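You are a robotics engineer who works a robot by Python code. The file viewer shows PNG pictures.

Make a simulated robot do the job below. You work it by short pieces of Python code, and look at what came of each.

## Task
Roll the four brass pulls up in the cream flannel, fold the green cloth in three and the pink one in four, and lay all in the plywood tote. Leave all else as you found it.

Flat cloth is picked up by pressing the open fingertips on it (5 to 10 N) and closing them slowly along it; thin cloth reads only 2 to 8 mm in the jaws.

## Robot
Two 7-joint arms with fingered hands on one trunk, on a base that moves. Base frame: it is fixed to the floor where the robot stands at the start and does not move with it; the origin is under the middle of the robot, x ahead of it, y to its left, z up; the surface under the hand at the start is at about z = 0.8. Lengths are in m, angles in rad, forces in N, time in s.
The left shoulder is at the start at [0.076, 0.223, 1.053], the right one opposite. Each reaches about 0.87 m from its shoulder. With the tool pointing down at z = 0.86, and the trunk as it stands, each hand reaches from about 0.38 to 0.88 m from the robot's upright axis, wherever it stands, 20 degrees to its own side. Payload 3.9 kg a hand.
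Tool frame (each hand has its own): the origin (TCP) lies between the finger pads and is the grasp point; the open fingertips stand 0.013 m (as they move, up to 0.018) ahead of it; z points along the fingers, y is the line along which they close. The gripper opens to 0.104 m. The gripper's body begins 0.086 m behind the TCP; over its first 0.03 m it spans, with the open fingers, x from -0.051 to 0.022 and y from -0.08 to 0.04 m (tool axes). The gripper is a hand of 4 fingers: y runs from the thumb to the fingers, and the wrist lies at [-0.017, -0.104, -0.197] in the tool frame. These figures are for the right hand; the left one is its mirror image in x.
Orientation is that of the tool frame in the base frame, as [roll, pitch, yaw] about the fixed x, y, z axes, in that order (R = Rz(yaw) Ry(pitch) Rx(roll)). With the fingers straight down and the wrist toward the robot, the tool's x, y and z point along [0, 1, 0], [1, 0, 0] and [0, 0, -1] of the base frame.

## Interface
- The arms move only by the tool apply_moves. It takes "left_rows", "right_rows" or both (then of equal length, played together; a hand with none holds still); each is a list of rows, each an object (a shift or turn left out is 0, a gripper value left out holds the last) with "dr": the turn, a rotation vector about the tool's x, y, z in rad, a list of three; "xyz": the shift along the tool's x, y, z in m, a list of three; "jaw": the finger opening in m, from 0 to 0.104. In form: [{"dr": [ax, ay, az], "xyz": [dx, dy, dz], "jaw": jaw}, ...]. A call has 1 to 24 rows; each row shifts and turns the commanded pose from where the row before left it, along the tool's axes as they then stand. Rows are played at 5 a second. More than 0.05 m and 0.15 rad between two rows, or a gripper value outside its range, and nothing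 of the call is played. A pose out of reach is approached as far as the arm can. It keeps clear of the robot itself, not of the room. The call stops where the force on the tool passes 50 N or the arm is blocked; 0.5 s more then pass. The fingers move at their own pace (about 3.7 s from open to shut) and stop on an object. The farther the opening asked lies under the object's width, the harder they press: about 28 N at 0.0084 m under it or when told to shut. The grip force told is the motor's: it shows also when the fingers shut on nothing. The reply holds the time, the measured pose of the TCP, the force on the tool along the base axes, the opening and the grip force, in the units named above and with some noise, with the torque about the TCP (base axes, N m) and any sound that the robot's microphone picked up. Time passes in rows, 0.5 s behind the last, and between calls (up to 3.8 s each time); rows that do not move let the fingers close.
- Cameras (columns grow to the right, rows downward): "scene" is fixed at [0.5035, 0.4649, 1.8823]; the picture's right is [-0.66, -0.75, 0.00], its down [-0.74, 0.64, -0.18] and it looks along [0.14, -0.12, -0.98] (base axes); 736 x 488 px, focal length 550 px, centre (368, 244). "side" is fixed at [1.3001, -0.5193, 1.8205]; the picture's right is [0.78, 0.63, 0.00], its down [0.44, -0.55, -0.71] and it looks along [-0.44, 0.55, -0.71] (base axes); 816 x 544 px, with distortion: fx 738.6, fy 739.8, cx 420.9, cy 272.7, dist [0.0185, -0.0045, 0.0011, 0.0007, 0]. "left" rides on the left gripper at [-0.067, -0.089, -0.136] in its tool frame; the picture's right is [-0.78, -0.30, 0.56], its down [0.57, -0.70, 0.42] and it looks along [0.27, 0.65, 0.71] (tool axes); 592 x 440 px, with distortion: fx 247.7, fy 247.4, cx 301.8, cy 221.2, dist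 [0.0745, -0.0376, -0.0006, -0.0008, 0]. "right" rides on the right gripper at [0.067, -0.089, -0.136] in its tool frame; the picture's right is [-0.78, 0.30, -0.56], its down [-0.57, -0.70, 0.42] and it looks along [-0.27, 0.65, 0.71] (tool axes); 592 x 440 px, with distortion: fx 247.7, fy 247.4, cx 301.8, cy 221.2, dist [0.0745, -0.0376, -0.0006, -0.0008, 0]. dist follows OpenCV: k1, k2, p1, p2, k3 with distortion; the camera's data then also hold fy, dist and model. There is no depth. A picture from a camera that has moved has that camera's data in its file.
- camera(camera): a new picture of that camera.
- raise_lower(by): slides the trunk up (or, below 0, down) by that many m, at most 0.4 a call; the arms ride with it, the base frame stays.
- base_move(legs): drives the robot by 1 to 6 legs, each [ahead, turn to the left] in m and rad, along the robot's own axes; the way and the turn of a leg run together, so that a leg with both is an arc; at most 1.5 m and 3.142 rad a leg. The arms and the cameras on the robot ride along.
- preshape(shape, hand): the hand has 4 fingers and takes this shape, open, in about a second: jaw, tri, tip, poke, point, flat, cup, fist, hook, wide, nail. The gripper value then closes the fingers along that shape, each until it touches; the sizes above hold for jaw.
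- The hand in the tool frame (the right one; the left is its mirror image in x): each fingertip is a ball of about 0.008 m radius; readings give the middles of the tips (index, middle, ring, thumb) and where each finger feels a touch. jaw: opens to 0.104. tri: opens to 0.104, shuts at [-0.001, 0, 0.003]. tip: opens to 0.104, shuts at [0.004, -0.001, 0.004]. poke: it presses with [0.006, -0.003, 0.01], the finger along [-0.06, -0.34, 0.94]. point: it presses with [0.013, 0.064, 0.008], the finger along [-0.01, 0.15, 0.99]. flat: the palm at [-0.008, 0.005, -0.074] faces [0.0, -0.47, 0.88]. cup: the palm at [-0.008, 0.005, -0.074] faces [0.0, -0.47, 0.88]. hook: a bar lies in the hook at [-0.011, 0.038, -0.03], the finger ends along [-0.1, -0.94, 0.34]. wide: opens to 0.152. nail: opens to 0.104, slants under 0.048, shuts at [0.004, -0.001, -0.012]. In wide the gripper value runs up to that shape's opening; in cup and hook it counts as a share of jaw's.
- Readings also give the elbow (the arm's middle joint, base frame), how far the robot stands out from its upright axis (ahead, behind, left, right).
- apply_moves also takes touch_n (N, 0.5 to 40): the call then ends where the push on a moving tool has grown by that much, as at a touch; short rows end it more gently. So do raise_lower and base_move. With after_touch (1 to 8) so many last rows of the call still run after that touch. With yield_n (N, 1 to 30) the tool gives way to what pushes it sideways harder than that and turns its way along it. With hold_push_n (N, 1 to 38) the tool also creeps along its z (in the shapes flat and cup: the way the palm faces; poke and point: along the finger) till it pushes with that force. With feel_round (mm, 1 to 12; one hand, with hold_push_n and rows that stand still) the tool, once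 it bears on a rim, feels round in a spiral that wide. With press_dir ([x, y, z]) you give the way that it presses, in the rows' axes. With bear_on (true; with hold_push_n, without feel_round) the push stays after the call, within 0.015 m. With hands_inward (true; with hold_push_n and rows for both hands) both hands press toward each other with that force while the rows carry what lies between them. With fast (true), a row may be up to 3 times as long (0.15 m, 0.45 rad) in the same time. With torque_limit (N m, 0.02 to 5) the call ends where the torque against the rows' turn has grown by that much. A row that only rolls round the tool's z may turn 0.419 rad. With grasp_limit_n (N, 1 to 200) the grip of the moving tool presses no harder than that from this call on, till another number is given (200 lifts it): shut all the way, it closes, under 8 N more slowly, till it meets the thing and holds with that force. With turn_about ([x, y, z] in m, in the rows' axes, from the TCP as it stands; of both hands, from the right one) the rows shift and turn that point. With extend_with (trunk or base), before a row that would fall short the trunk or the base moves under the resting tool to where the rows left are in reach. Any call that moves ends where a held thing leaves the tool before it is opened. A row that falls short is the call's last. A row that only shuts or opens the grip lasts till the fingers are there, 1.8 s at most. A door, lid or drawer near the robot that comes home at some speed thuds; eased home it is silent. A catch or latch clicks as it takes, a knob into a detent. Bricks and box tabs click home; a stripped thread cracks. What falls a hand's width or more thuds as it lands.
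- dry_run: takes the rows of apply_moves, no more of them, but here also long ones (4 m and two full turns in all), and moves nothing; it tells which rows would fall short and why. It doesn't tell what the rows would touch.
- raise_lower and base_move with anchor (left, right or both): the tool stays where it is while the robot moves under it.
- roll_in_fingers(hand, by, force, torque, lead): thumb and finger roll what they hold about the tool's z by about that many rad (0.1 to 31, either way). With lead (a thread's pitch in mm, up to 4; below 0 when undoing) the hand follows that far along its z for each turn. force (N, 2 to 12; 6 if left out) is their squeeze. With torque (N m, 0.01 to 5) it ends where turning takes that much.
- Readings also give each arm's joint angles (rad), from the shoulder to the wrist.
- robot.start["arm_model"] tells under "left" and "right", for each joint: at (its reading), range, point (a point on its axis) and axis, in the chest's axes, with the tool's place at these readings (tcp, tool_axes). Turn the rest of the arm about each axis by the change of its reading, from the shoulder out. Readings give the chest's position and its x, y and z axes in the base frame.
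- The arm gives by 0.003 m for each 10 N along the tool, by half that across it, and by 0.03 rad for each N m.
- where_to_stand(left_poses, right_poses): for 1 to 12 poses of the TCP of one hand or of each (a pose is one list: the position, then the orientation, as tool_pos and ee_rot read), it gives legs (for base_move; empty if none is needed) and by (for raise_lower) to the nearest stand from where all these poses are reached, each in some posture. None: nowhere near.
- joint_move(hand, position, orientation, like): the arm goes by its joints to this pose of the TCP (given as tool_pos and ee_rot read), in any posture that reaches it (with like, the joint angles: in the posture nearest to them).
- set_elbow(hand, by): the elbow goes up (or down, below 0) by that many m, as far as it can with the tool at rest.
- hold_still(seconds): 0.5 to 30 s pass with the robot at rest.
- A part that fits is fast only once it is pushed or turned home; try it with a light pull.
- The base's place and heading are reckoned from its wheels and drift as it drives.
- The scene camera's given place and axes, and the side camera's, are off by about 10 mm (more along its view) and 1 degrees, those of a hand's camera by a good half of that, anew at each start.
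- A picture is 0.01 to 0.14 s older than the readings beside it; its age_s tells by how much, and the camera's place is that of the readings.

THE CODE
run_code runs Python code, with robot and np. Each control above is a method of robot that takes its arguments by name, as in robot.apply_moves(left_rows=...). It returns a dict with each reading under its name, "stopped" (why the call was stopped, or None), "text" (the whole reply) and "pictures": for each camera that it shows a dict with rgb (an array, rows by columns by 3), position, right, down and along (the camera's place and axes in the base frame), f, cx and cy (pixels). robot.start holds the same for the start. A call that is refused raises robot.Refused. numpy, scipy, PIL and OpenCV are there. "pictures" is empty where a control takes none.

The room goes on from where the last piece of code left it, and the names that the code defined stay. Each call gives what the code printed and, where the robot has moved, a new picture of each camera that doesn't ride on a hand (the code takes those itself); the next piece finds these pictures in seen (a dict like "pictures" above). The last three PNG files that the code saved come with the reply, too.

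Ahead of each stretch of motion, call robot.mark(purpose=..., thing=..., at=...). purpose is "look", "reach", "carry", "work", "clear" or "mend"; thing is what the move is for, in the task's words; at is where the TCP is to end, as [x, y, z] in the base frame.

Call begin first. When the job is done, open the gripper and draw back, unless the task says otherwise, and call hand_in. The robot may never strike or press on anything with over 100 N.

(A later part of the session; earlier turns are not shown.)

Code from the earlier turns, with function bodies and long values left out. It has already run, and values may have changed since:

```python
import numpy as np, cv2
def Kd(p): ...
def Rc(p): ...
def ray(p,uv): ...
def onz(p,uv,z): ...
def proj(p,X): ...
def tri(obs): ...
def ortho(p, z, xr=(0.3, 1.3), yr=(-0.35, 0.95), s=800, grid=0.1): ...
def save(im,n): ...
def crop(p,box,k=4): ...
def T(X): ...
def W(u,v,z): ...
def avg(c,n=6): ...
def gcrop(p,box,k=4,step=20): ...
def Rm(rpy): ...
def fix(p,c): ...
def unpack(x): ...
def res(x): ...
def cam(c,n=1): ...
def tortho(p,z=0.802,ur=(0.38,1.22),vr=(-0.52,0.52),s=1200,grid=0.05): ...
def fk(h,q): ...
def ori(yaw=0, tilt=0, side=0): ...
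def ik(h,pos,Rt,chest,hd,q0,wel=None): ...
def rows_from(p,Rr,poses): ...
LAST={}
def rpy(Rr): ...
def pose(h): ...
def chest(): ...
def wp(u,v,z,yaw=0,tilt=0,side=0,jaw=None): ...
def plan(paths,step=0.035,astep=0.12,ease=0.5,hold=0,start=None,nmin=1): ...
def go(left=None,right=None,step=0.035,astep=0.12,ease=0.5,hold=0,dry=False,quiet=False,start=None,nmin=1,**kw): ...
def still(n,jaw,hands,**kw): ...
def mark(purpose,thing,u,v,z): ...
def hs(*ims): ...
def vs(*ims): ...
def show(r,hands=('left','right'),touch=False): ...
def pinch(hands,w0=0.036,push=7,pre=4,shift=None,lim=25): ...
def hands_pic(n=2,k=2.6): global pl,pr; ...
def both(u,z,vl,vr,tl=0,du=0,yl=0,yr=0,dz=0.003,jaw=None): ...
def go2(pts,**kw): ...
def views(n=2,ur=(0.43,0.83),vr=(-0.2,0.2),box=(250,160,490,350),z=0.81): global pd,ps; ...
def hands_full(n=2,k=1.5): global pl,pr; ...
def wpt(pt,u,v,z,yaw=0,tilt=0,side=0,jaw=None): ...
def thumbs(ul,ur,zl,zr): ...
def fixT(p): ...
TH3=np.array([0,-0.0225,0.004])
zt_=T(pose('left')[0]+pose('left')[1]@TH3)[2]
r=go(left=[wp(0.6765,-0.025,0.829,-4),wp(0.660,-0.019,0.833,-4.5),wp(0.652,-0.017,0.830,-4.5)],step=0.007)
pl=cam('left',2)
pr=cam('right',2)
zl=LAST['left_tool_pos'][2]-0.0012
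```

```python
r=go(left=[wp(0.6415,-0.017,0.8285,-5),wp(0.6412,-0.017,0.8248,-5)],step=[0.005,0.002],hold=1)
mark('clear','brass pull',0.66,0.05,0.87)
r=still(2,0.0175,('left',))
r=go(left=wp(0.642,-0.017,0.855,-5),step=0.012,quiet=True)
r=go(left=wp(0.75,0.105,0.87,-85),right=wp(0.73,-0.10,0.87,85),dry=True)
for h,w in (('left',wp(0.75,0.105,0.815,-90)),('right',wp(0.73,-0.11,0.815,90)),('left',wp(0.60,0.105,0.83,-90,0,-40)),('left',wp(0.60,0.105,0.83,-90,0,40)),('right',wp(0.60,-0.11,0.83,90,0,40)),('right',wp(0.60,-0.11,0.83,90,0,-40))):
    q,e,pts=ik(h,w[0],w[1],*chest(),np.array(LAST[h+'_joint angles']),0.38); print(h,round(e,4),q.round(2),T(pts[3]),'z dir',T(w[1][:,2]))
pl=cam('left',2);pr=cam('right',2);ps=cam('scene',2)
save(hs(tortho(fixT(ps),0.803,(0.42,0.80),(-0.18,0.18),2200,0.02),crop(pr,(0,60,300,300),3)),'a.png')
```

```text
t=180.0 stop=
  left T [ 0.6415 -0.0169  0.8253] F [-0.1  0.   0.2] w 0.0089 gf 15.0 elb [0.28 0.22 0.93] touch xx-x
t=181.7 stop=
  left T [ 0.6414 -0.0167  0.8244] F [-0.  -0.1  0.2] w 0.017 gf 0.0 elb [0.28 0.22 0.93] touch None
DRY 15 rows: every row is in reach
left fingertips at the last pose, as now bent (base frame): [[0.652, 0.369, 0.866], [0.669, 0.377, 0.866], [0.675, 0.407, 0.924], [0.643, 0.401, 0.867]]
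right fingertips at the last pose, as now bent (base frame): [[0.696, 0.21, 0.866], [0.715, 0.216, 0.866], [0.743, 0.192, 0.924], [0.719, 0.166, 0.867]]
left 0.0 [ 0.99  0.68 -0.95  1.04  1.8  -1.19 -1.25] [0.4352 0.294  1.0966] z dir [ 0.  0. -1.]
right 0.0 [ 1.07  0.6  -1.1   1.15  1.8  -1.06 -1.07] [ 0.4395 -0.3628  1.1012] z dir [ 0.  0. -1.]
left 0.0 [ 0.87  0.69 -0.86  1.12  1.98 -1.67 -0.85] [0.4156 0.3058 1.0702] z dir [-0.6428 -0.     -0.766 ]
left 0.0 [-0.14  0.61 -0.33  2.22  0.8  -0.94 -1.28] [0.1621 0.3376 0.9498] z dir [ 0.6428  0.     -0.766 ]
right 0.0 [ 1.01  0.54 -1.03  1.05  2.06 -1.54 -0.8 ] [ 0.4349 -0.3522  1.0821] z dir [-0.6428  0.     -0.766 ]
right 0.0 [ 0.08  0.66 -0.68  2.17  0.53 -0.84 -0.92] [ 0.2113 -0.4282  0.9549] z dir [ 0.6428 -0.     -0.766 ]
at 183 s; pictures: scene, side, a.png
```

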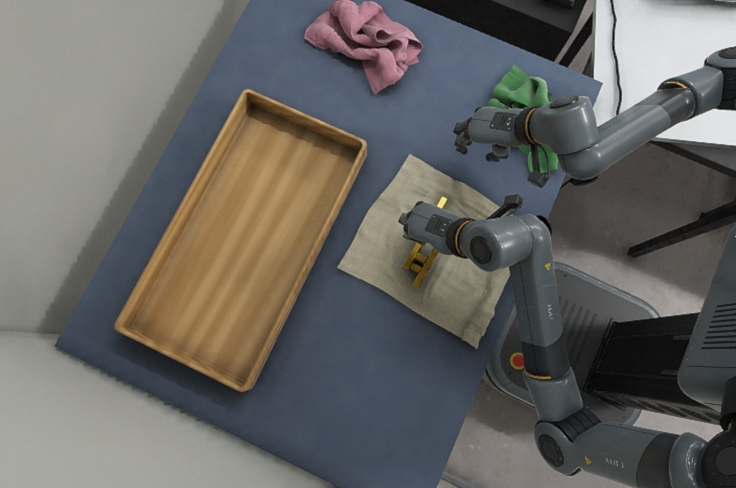

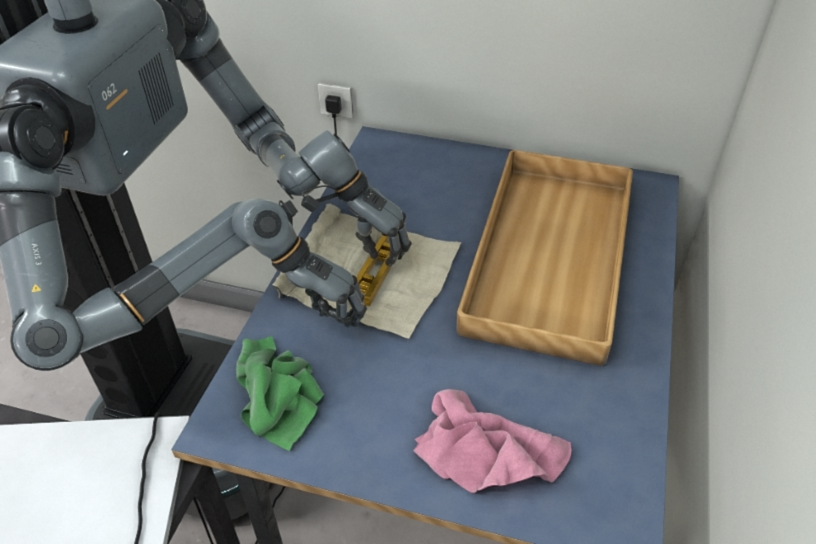

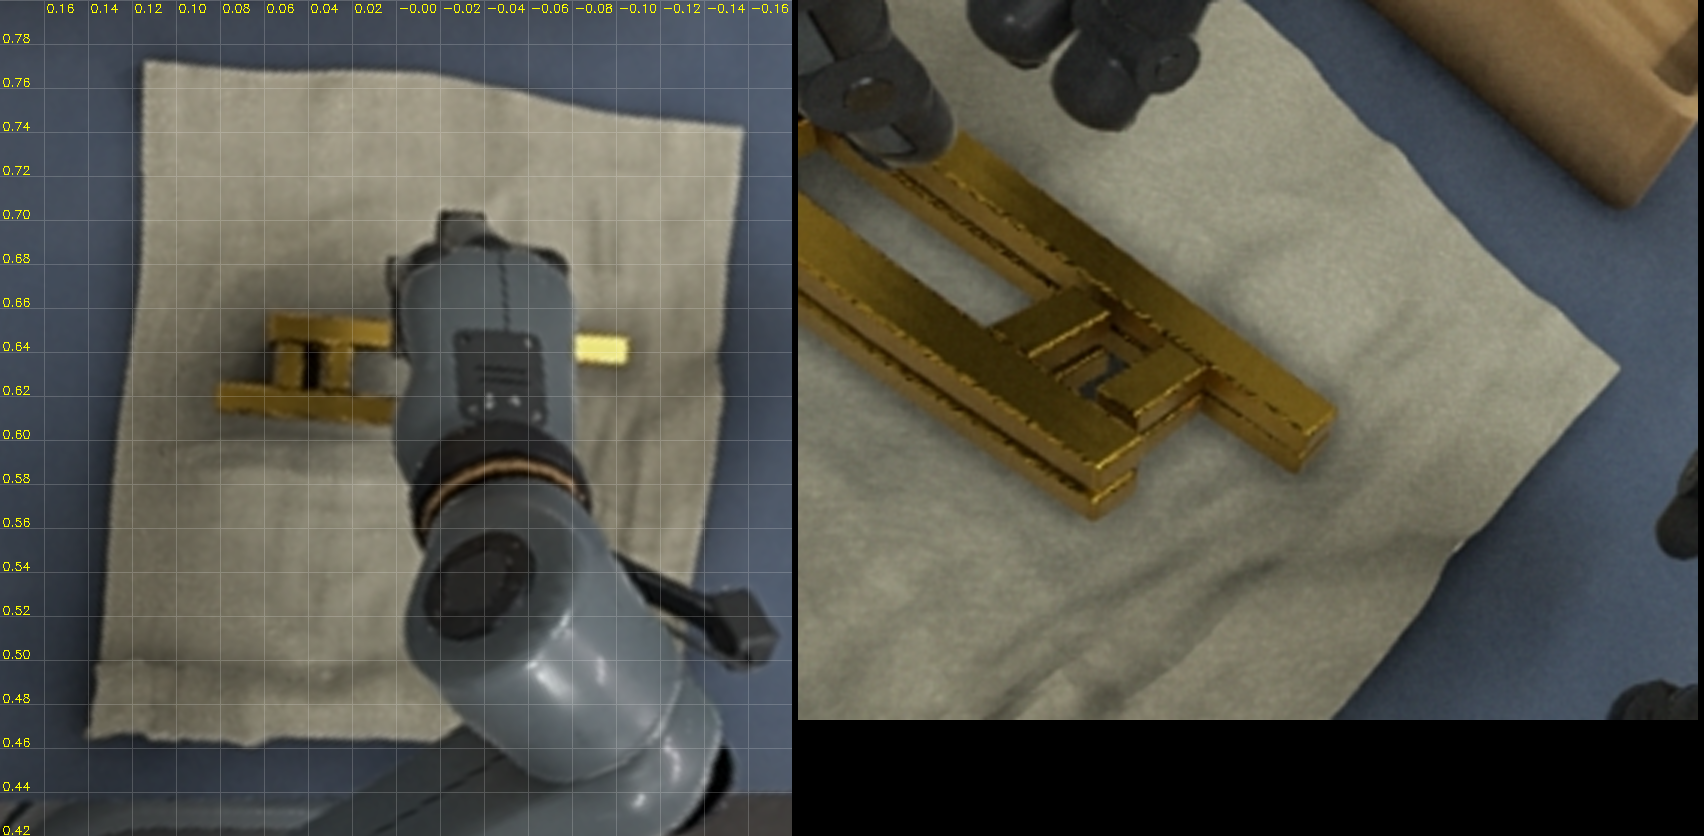

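```python
FA=np.radians(-5); FO=np.array([0.6285,-0.010])
def ab(a,b): return FO+a*np.array([np.cos(FA),np.sin(FA)])+b*np.array([-np.sin(FA),np.cos(FA)])
def wa(a,b,z,yaw=0,tilt=0,side=0,jaw=None): return wp(*ab(a,b),z,yaw+np.degrees(FA),tilt,side,jaw)
mark('reach','cream flannel',*ab(0.122,0.104),0.813)
r=go(left=[wa(0.06,0.07,0.872,-45,0,0,0.03),wa(0.122,0.104,0.84,-90,1.5)],right=[wa(0.06,-0.14,0.875,45,0,0,0.03),wa(0.116,-0.104,0.843,90,1.5)],step=0.03,hold=1)
pl=cam('left',2);pr=cam('right',2)
def mk(im,ur,vr,s,pts,col=(255,0,0)):
    for u,v in pts: cv2.circle(im,(int((vr[1]-v)*s),int((ur[1]-u)*s)),4,col,1)
    return im
def tips(h):
    p,Rr=pose(h); return np.array([T(p+Rr@np.array(t)) for t in LAST[h+'_fingertips']])
def handortho(h,p,z,half=0.09,s=4000,grid=0.01):
    c=T(pose(h)[0]); ur=(round(c[0]-half,2),round(c[0]+half,2)); vr=(round(c[1]-half,2),round(c[1]+half,2))
    return mk(tortho(p,z,ur,vr,s,grid),ur,vr,s,tips(h)[[0,1,3],:2])
save(hs(handortho('left',pl,0.802),handortho('right',pr,0.802)),'a.png')
```

```text
t=186.7 stop=
  left T [0.7594 0.0835 0.8395] F [ 0.1 -0.2  0.1] w 0.0292 gf 0.0 elb [0.44 0.24 1.06] touch None
  right T [ 0.7351 -0.1234  0.8428] F [-0.4 -0.2  0.1] w 0.0292 gf 0.1 elb [ 0.42 -0.37  1.07] touch None
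at 187 s; pictures: scene, side, a.png
```

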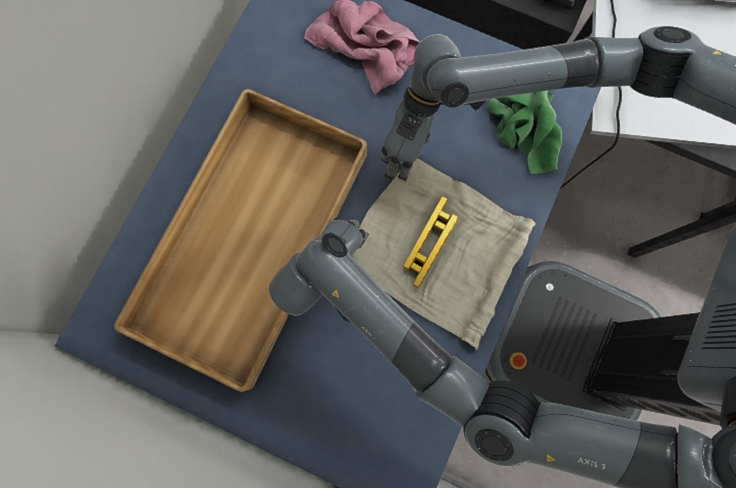

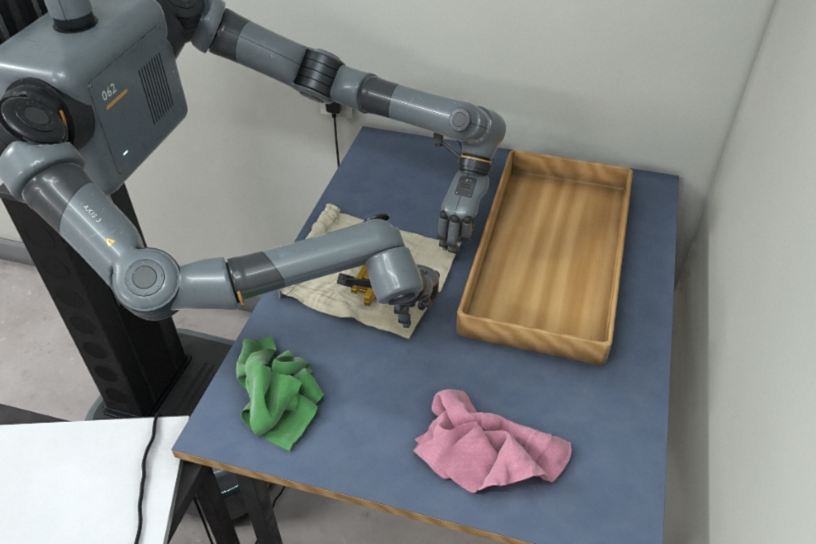

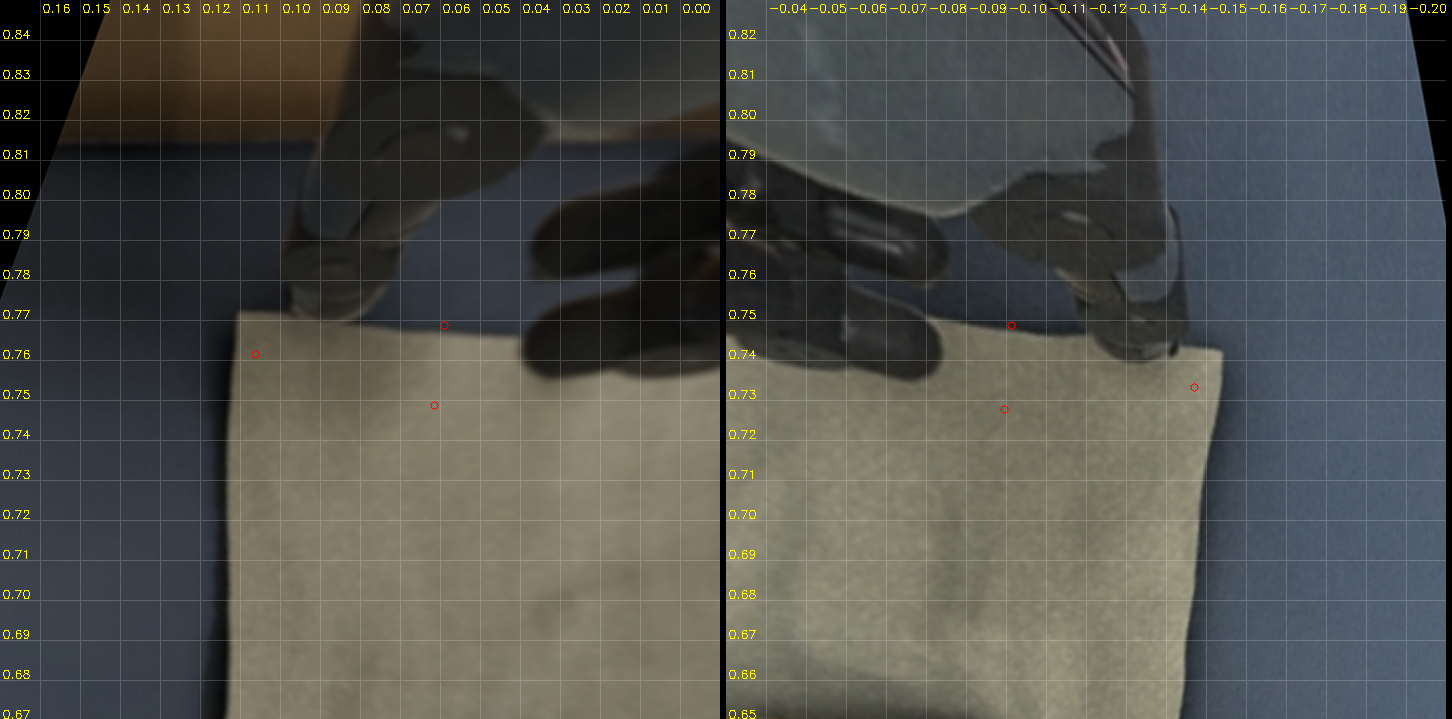

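```python
def pinch(hands,w0=0.03,push=7,pre=4,shift=None,lim=22):
    js=list(np.arange(w0-0.004,0.0135,-0.004))+[0.0]
    rows={}
    for h in hands:
        rr=[{'xyz':[0,0,0]} for i in range(pre)]
        sh=(shift or {}).get(h,0); prev=w0
        for j in js:
            d={'jaw':float(j)}
            if sh: d['xyz']=[0,float(sh*(prev-j)/w0),0]
            rr.append(d); prev=j
        rr+=[{'jaw':0.0}]; rows[h+'_rows']=rr
    r=robot.apply_moves(**rows,hold_push_n=push,grasp_limit_n=lim)
    return show(r,hands)
r=go(left=wa(0.1215,0.100,0.8145,-90,1.5),right=wa(0.1165,-0.100,0.8178,90,1.5),step=0.01)
mark('work','cream flannel',*ab(0.122,0.09),0.812)
r=pinch(('left','right'),0.03,7,5,shift={'left':0.009,'right':0.009})
print(r['left_fingertips'],r['right_fingertips'])
save(hands_pic(),'a.png')
```

```text
t=187.6 stop=
  left T [0.7583 0.0786 0.8145] F [ 0.2 -0.2  0.2] w 0.0292 gf 0.1 elb [0.44 0.23 1.06] touch None
  right T [ 0.7359 -0.12    0.8184] F [0.1 0.3 0.1] w 0.0292 gf 0.1 elb [ 0.42 -0.36  1.06] touch None
t=190.3 stop=
  left T [0.7571 0.0702 0.8089] F [0.2 1.6 7.1] w 0.007 gf 21.6 elb [0.44 0.23 1.06] touch x---
  right T [ 0.7358 -0.1106  0.8139] F [-0.6 -0.6  7.3] w 0.0089 gf 22.5 elb [ 0.42 -0.35  1.06] touch None
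[[-0.0077, 0.0129, 0.0041], [0.0109, 0.0038, -0.0003], [0.0299, -0.0057, -0.0632], [-0.0017, -0.0014, -0.0013]] [[0.0078, 0.0112, 0.0035], [-0.0113, 0.0033, -0.001], [-0.0302, -0.0076, -0.0622], [0.001, -0.0014, -0.0024]]
at 190 s; pictures: scene, side, a.png
```

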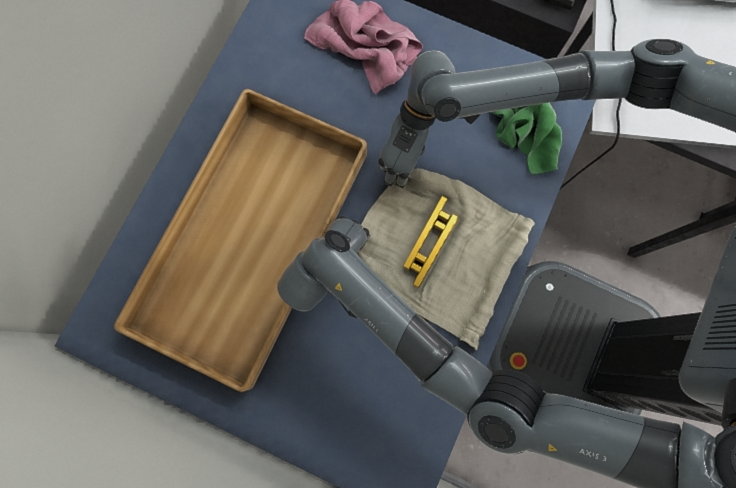

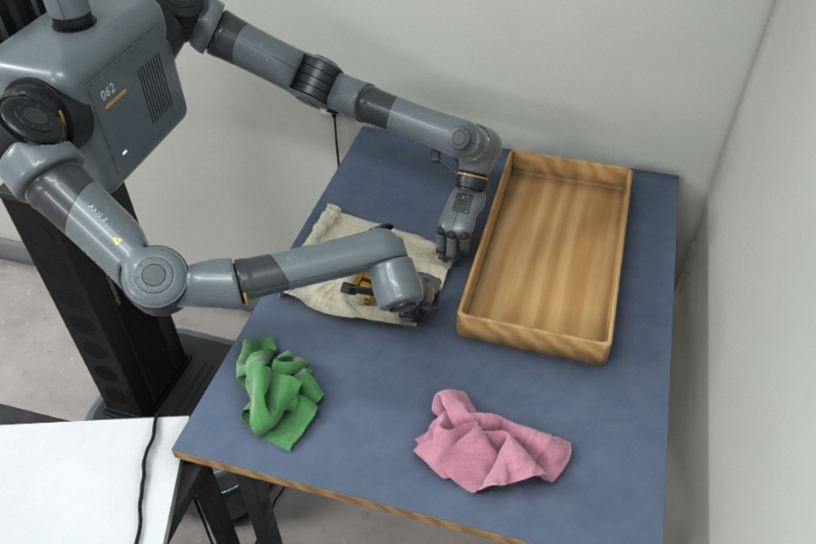

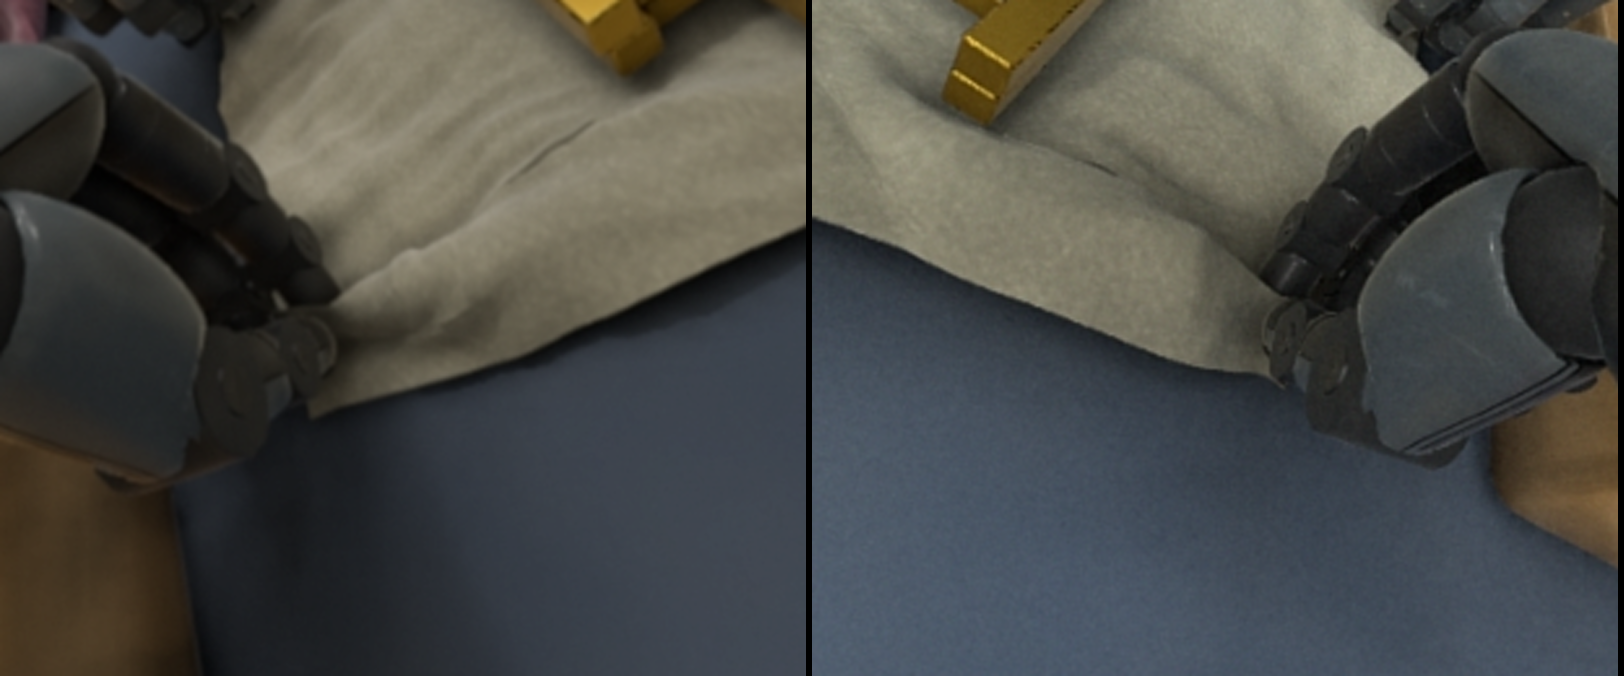

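```python
TIP=np.array([0,0.004,0.008])
def wat(a,b,z,yaw=0,tilt=0,side=0,jaw=None,pt=TIP): return wpt(pt,*ab(a,b),z,yaw+np.degrees(FA),tilt,side,jaw)
def flipY(a,z,s,b=0.086,da=0.002): return wat(a+da,b,z-0.002,-90,0,s),wat(a-da,-b,z+0.002,90,0,-s)
mark('work','cream flannel',*ab(-0.04,0.09),0.84)
r=go2([flipY(0.113,0.818,3),flipY(0.095,0.847,12),flipY(0.06,0.876,24),flipY(0.02,0.884,36),flipY(-0.015,0.868,46)],step=0.012,astep=0.08)
save(hands_full(),'b.png'); save(views(box=(280,170,480,350)),'a.png')
```

```text
t=194.5 stop=
  left T [0.618  0.0806 0.8682] F [-2.2  1.6 -1.1] w 0.0 gf 21.8 elb [0.19 0.36 0.97] touch None
  right T [ 0.5983 -0.0981  0.8726] F [-0.7  0.9 -0.1] w 0.0 gf 21.6 elb [ 0.24 -0.46  0.99] touch None
at 195 s; pictures: scene, side, b.png, a.png
```

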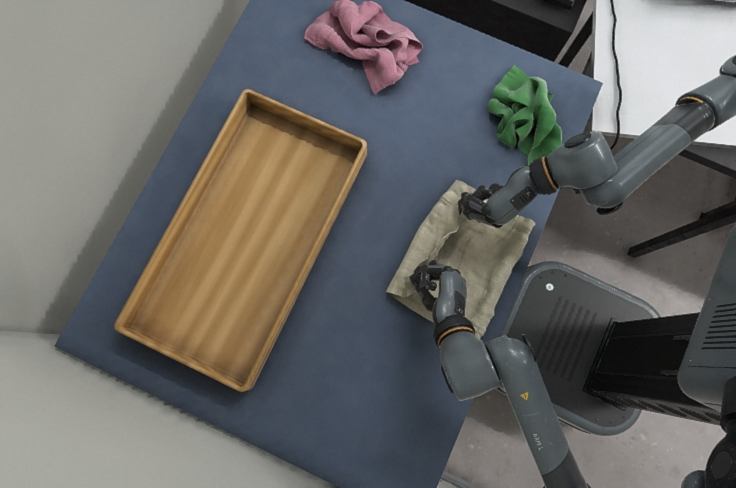

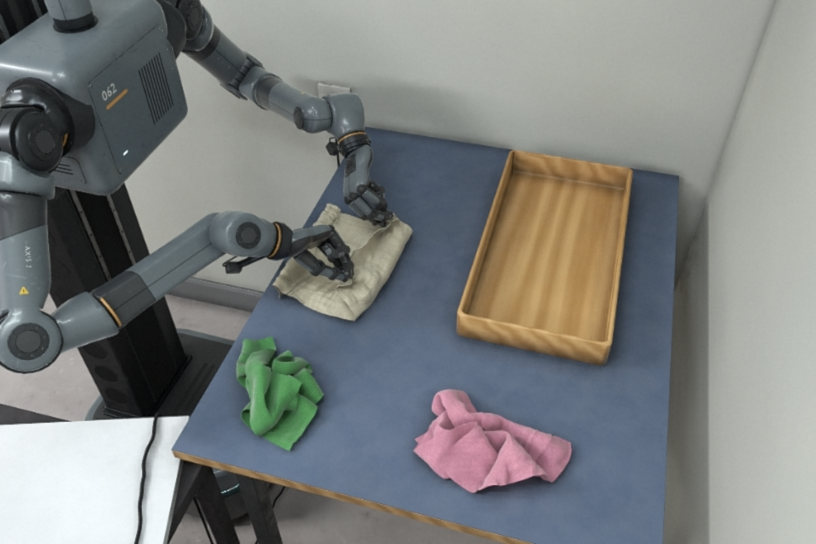

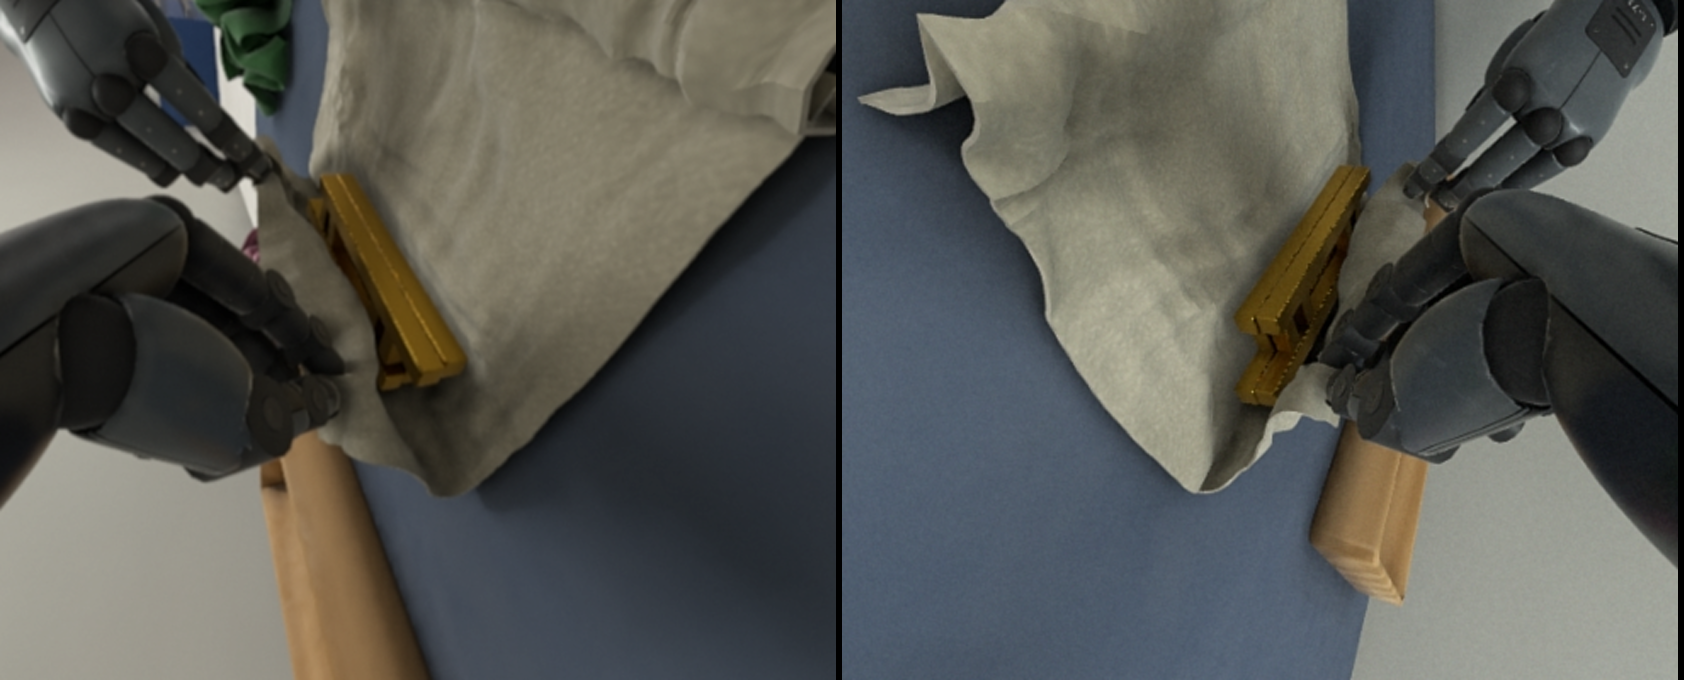

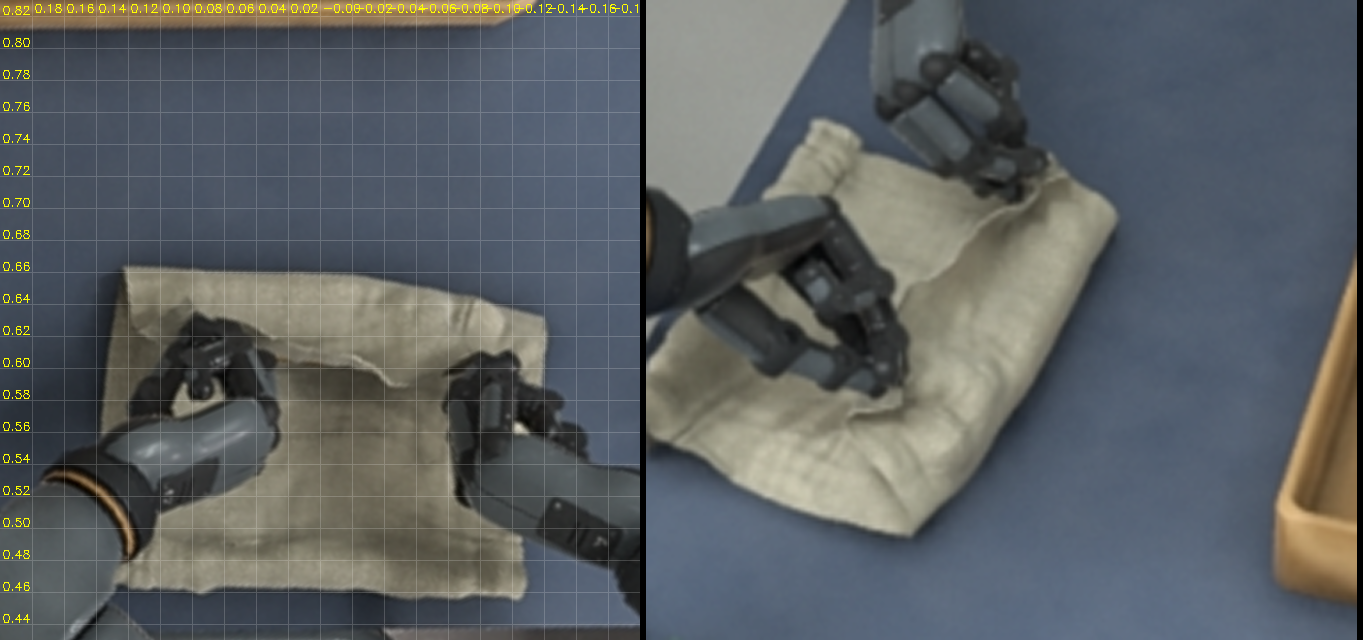

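```python
r=go2([flipY(-0.033,0.848,50),flipY(-0.041,0.824,52)],step=0.009,astep=0.08)
save(views(box=(280,170,480,350)),'c.png')
mark('clear','cream flannel',*ab(-0.07,0.10),0.85)
r=still(2,0.02,('left','right'))
save(hands_full(),'b.png'); save(views(box=(280,170,480,350)),'a.png')
```

```text
t=196.4 stop=
  left T [0.591  0.0838 0.8265] F [-2.4  1.9 -0.7] w 0.0 gf 22.1 elb [0.14 0.36 0.96] touch None
  right T [ 0.5721 -0.0951  0.8306] F [-0.3  1.3  0.7] w 0.0 gf 22.2 elb [ 0.19 -0.44  0.96] touch None
t=197.7 stop=
  left T [0.5913 0.0842 0.8266] F [-2.6  1.8 -1. ] w 0.0207 gf 0.0 elb [0.14 0.36 0.96] touch None
  right T [ 0.5721 -0.0951  0.8307] F [-0.7  1.3  0.5] w 0.0211 gf 0.0 elb [ 0.19 -0.44  0.96] touch None
at 198 s; pictures: scene, side, c.png, b.png, a.png
```

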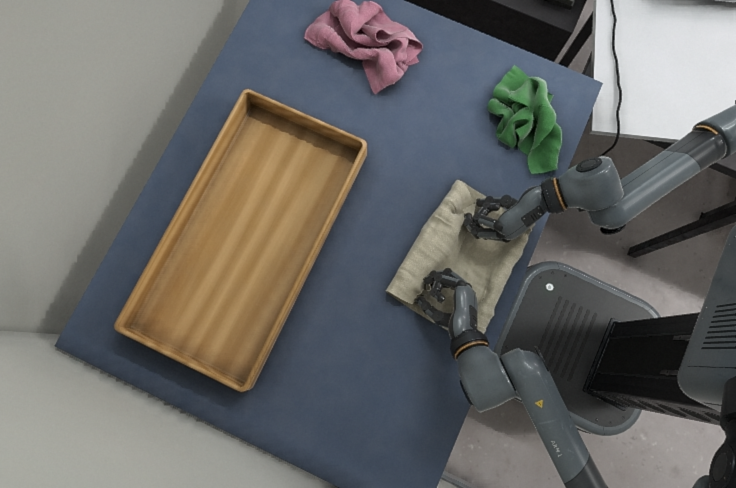

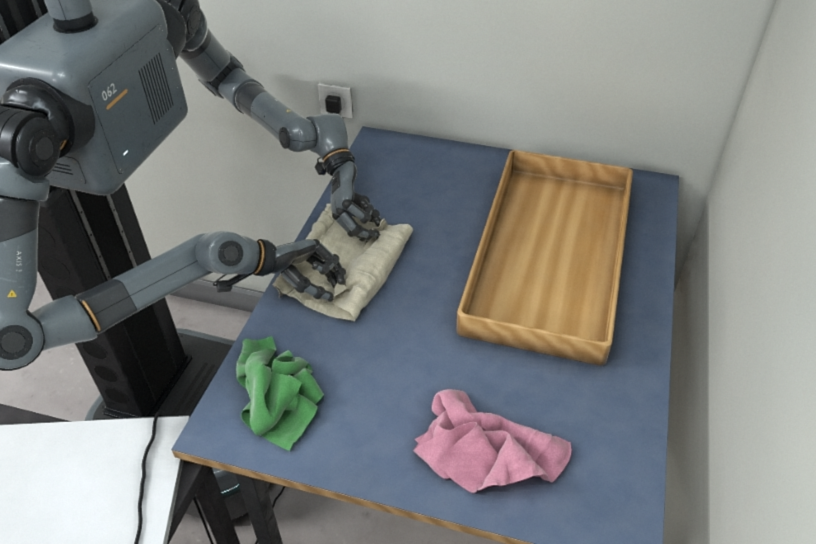

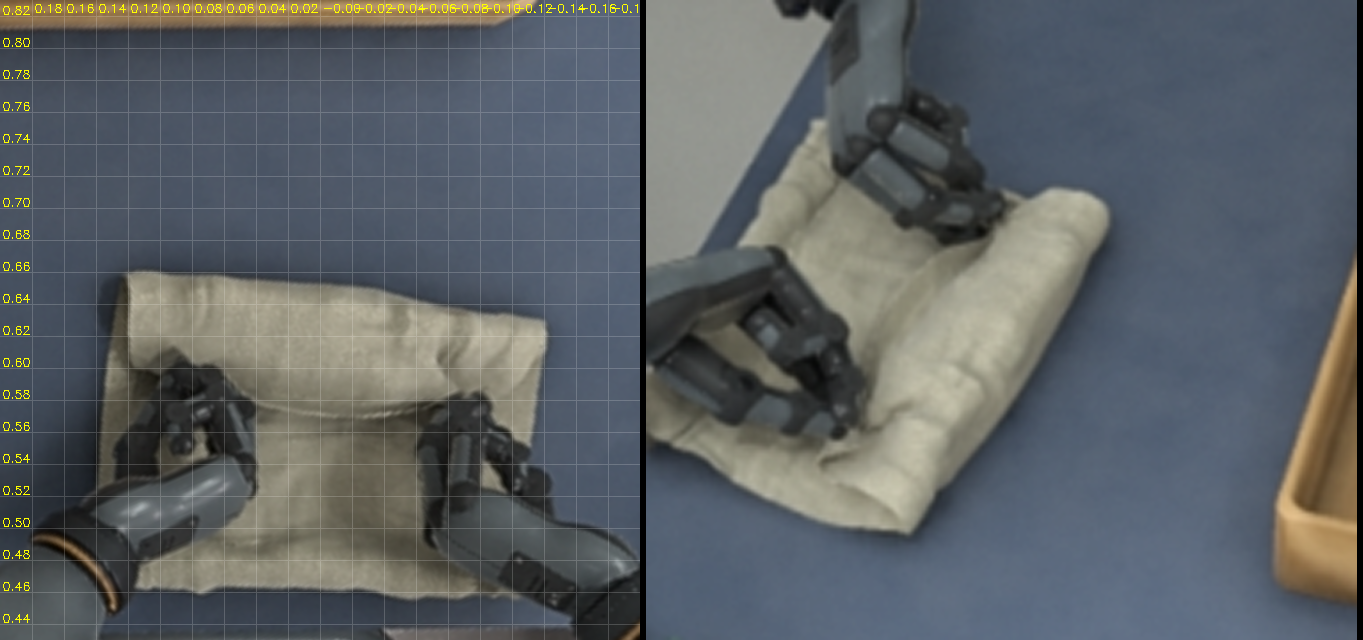

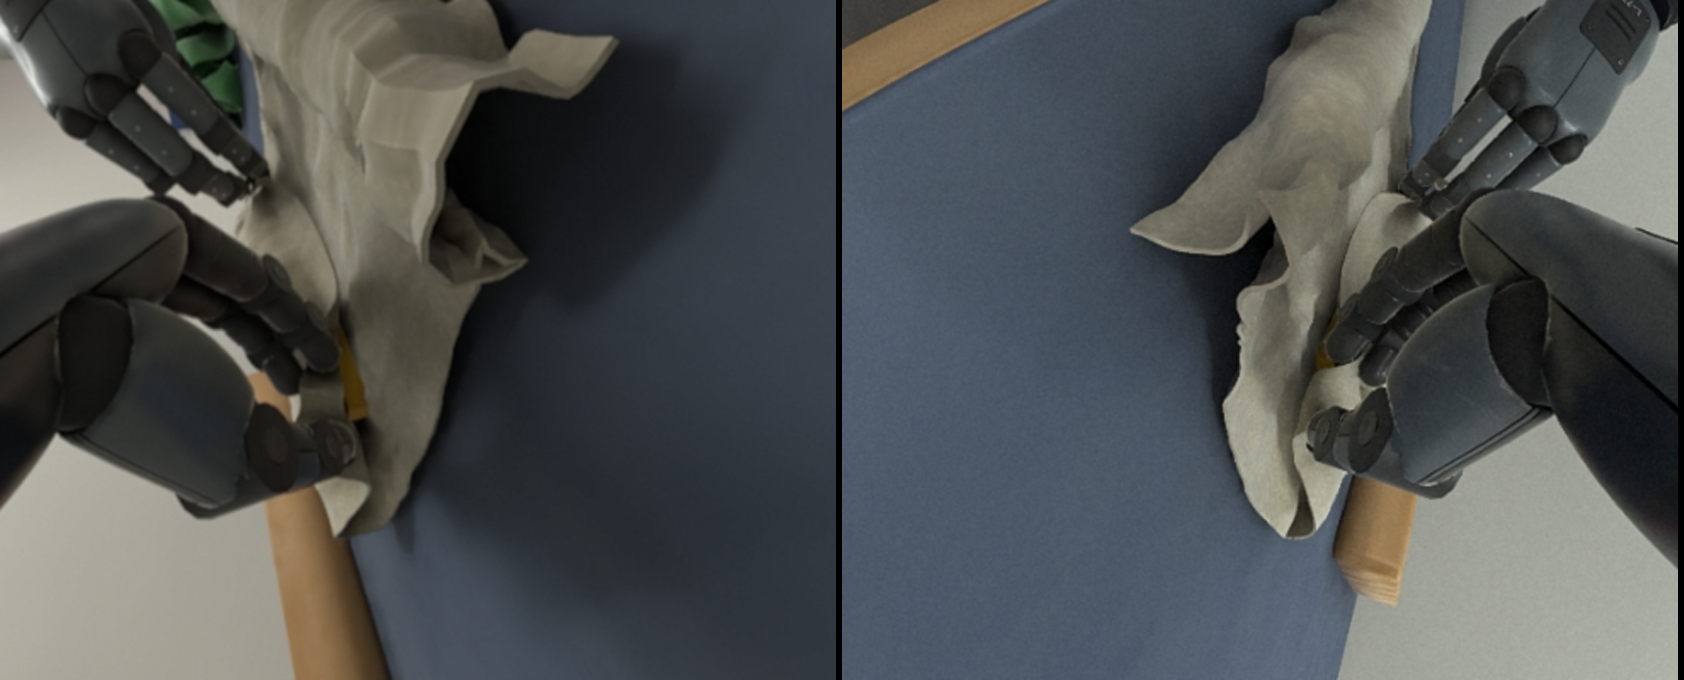

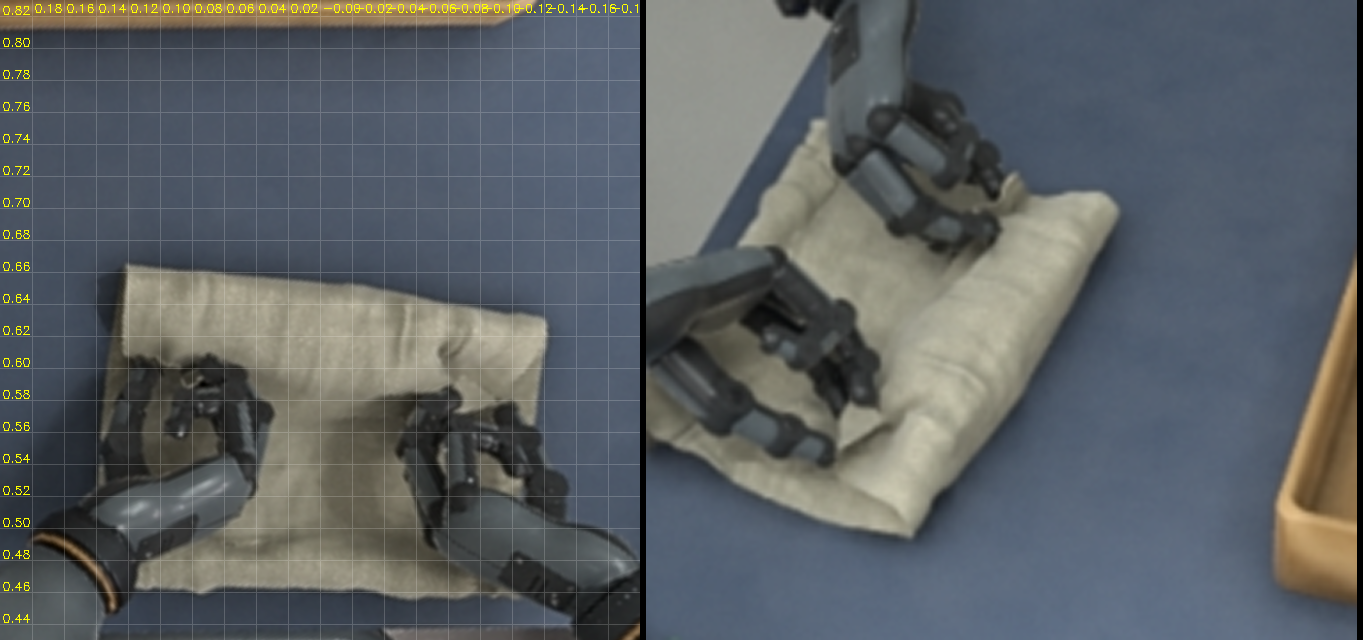

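```python
mark('reach','cream flannel',0.475,0.105,0.813)
def pair(ul,vl,ur,vr,z,s,tl=0,jaw=None,dy=0): return wp(ul,vl,z,-90+dy,tl,s,jaw),wp(ur,vr,z+0.004,90+dy,tl,-s,jaw)
r=go2([pair(0.570,0.086,0.551,-0.094,0.842,50,0,None,-5),pair(0.52,0.10,0.505,-0.09,0.868,25,0,0.03,-4),pair(0.478,0.108,0.468,-0.085,0.85,0,1.5,None,-3)],step=[0.012,0.02,0.02],hold=1)
save(hands_full(),'b.png'); save(views(box=(250,170,450,350)),'c.png')
save(hs(handortho('left',pl,0.804),handortho('right',pr,0.804)),'a.png')
```

```text
t=200.7 stop=
  left T [0.4776 0.1085 0.8501] F [0.2 0.  0.3] w 0.0289 gf 0.0 elb [0.2  0.39 1.  ] touch None
  right T [ 0.4682 -0.0854  0.8531] F [-0.3 -0.3  0.1] w 0.0296 gf 0.1 elb [ 0.27 -0.48  1.02] touch None
at 201 s; pictures: scene, side, b.png, c.png, a.png
```

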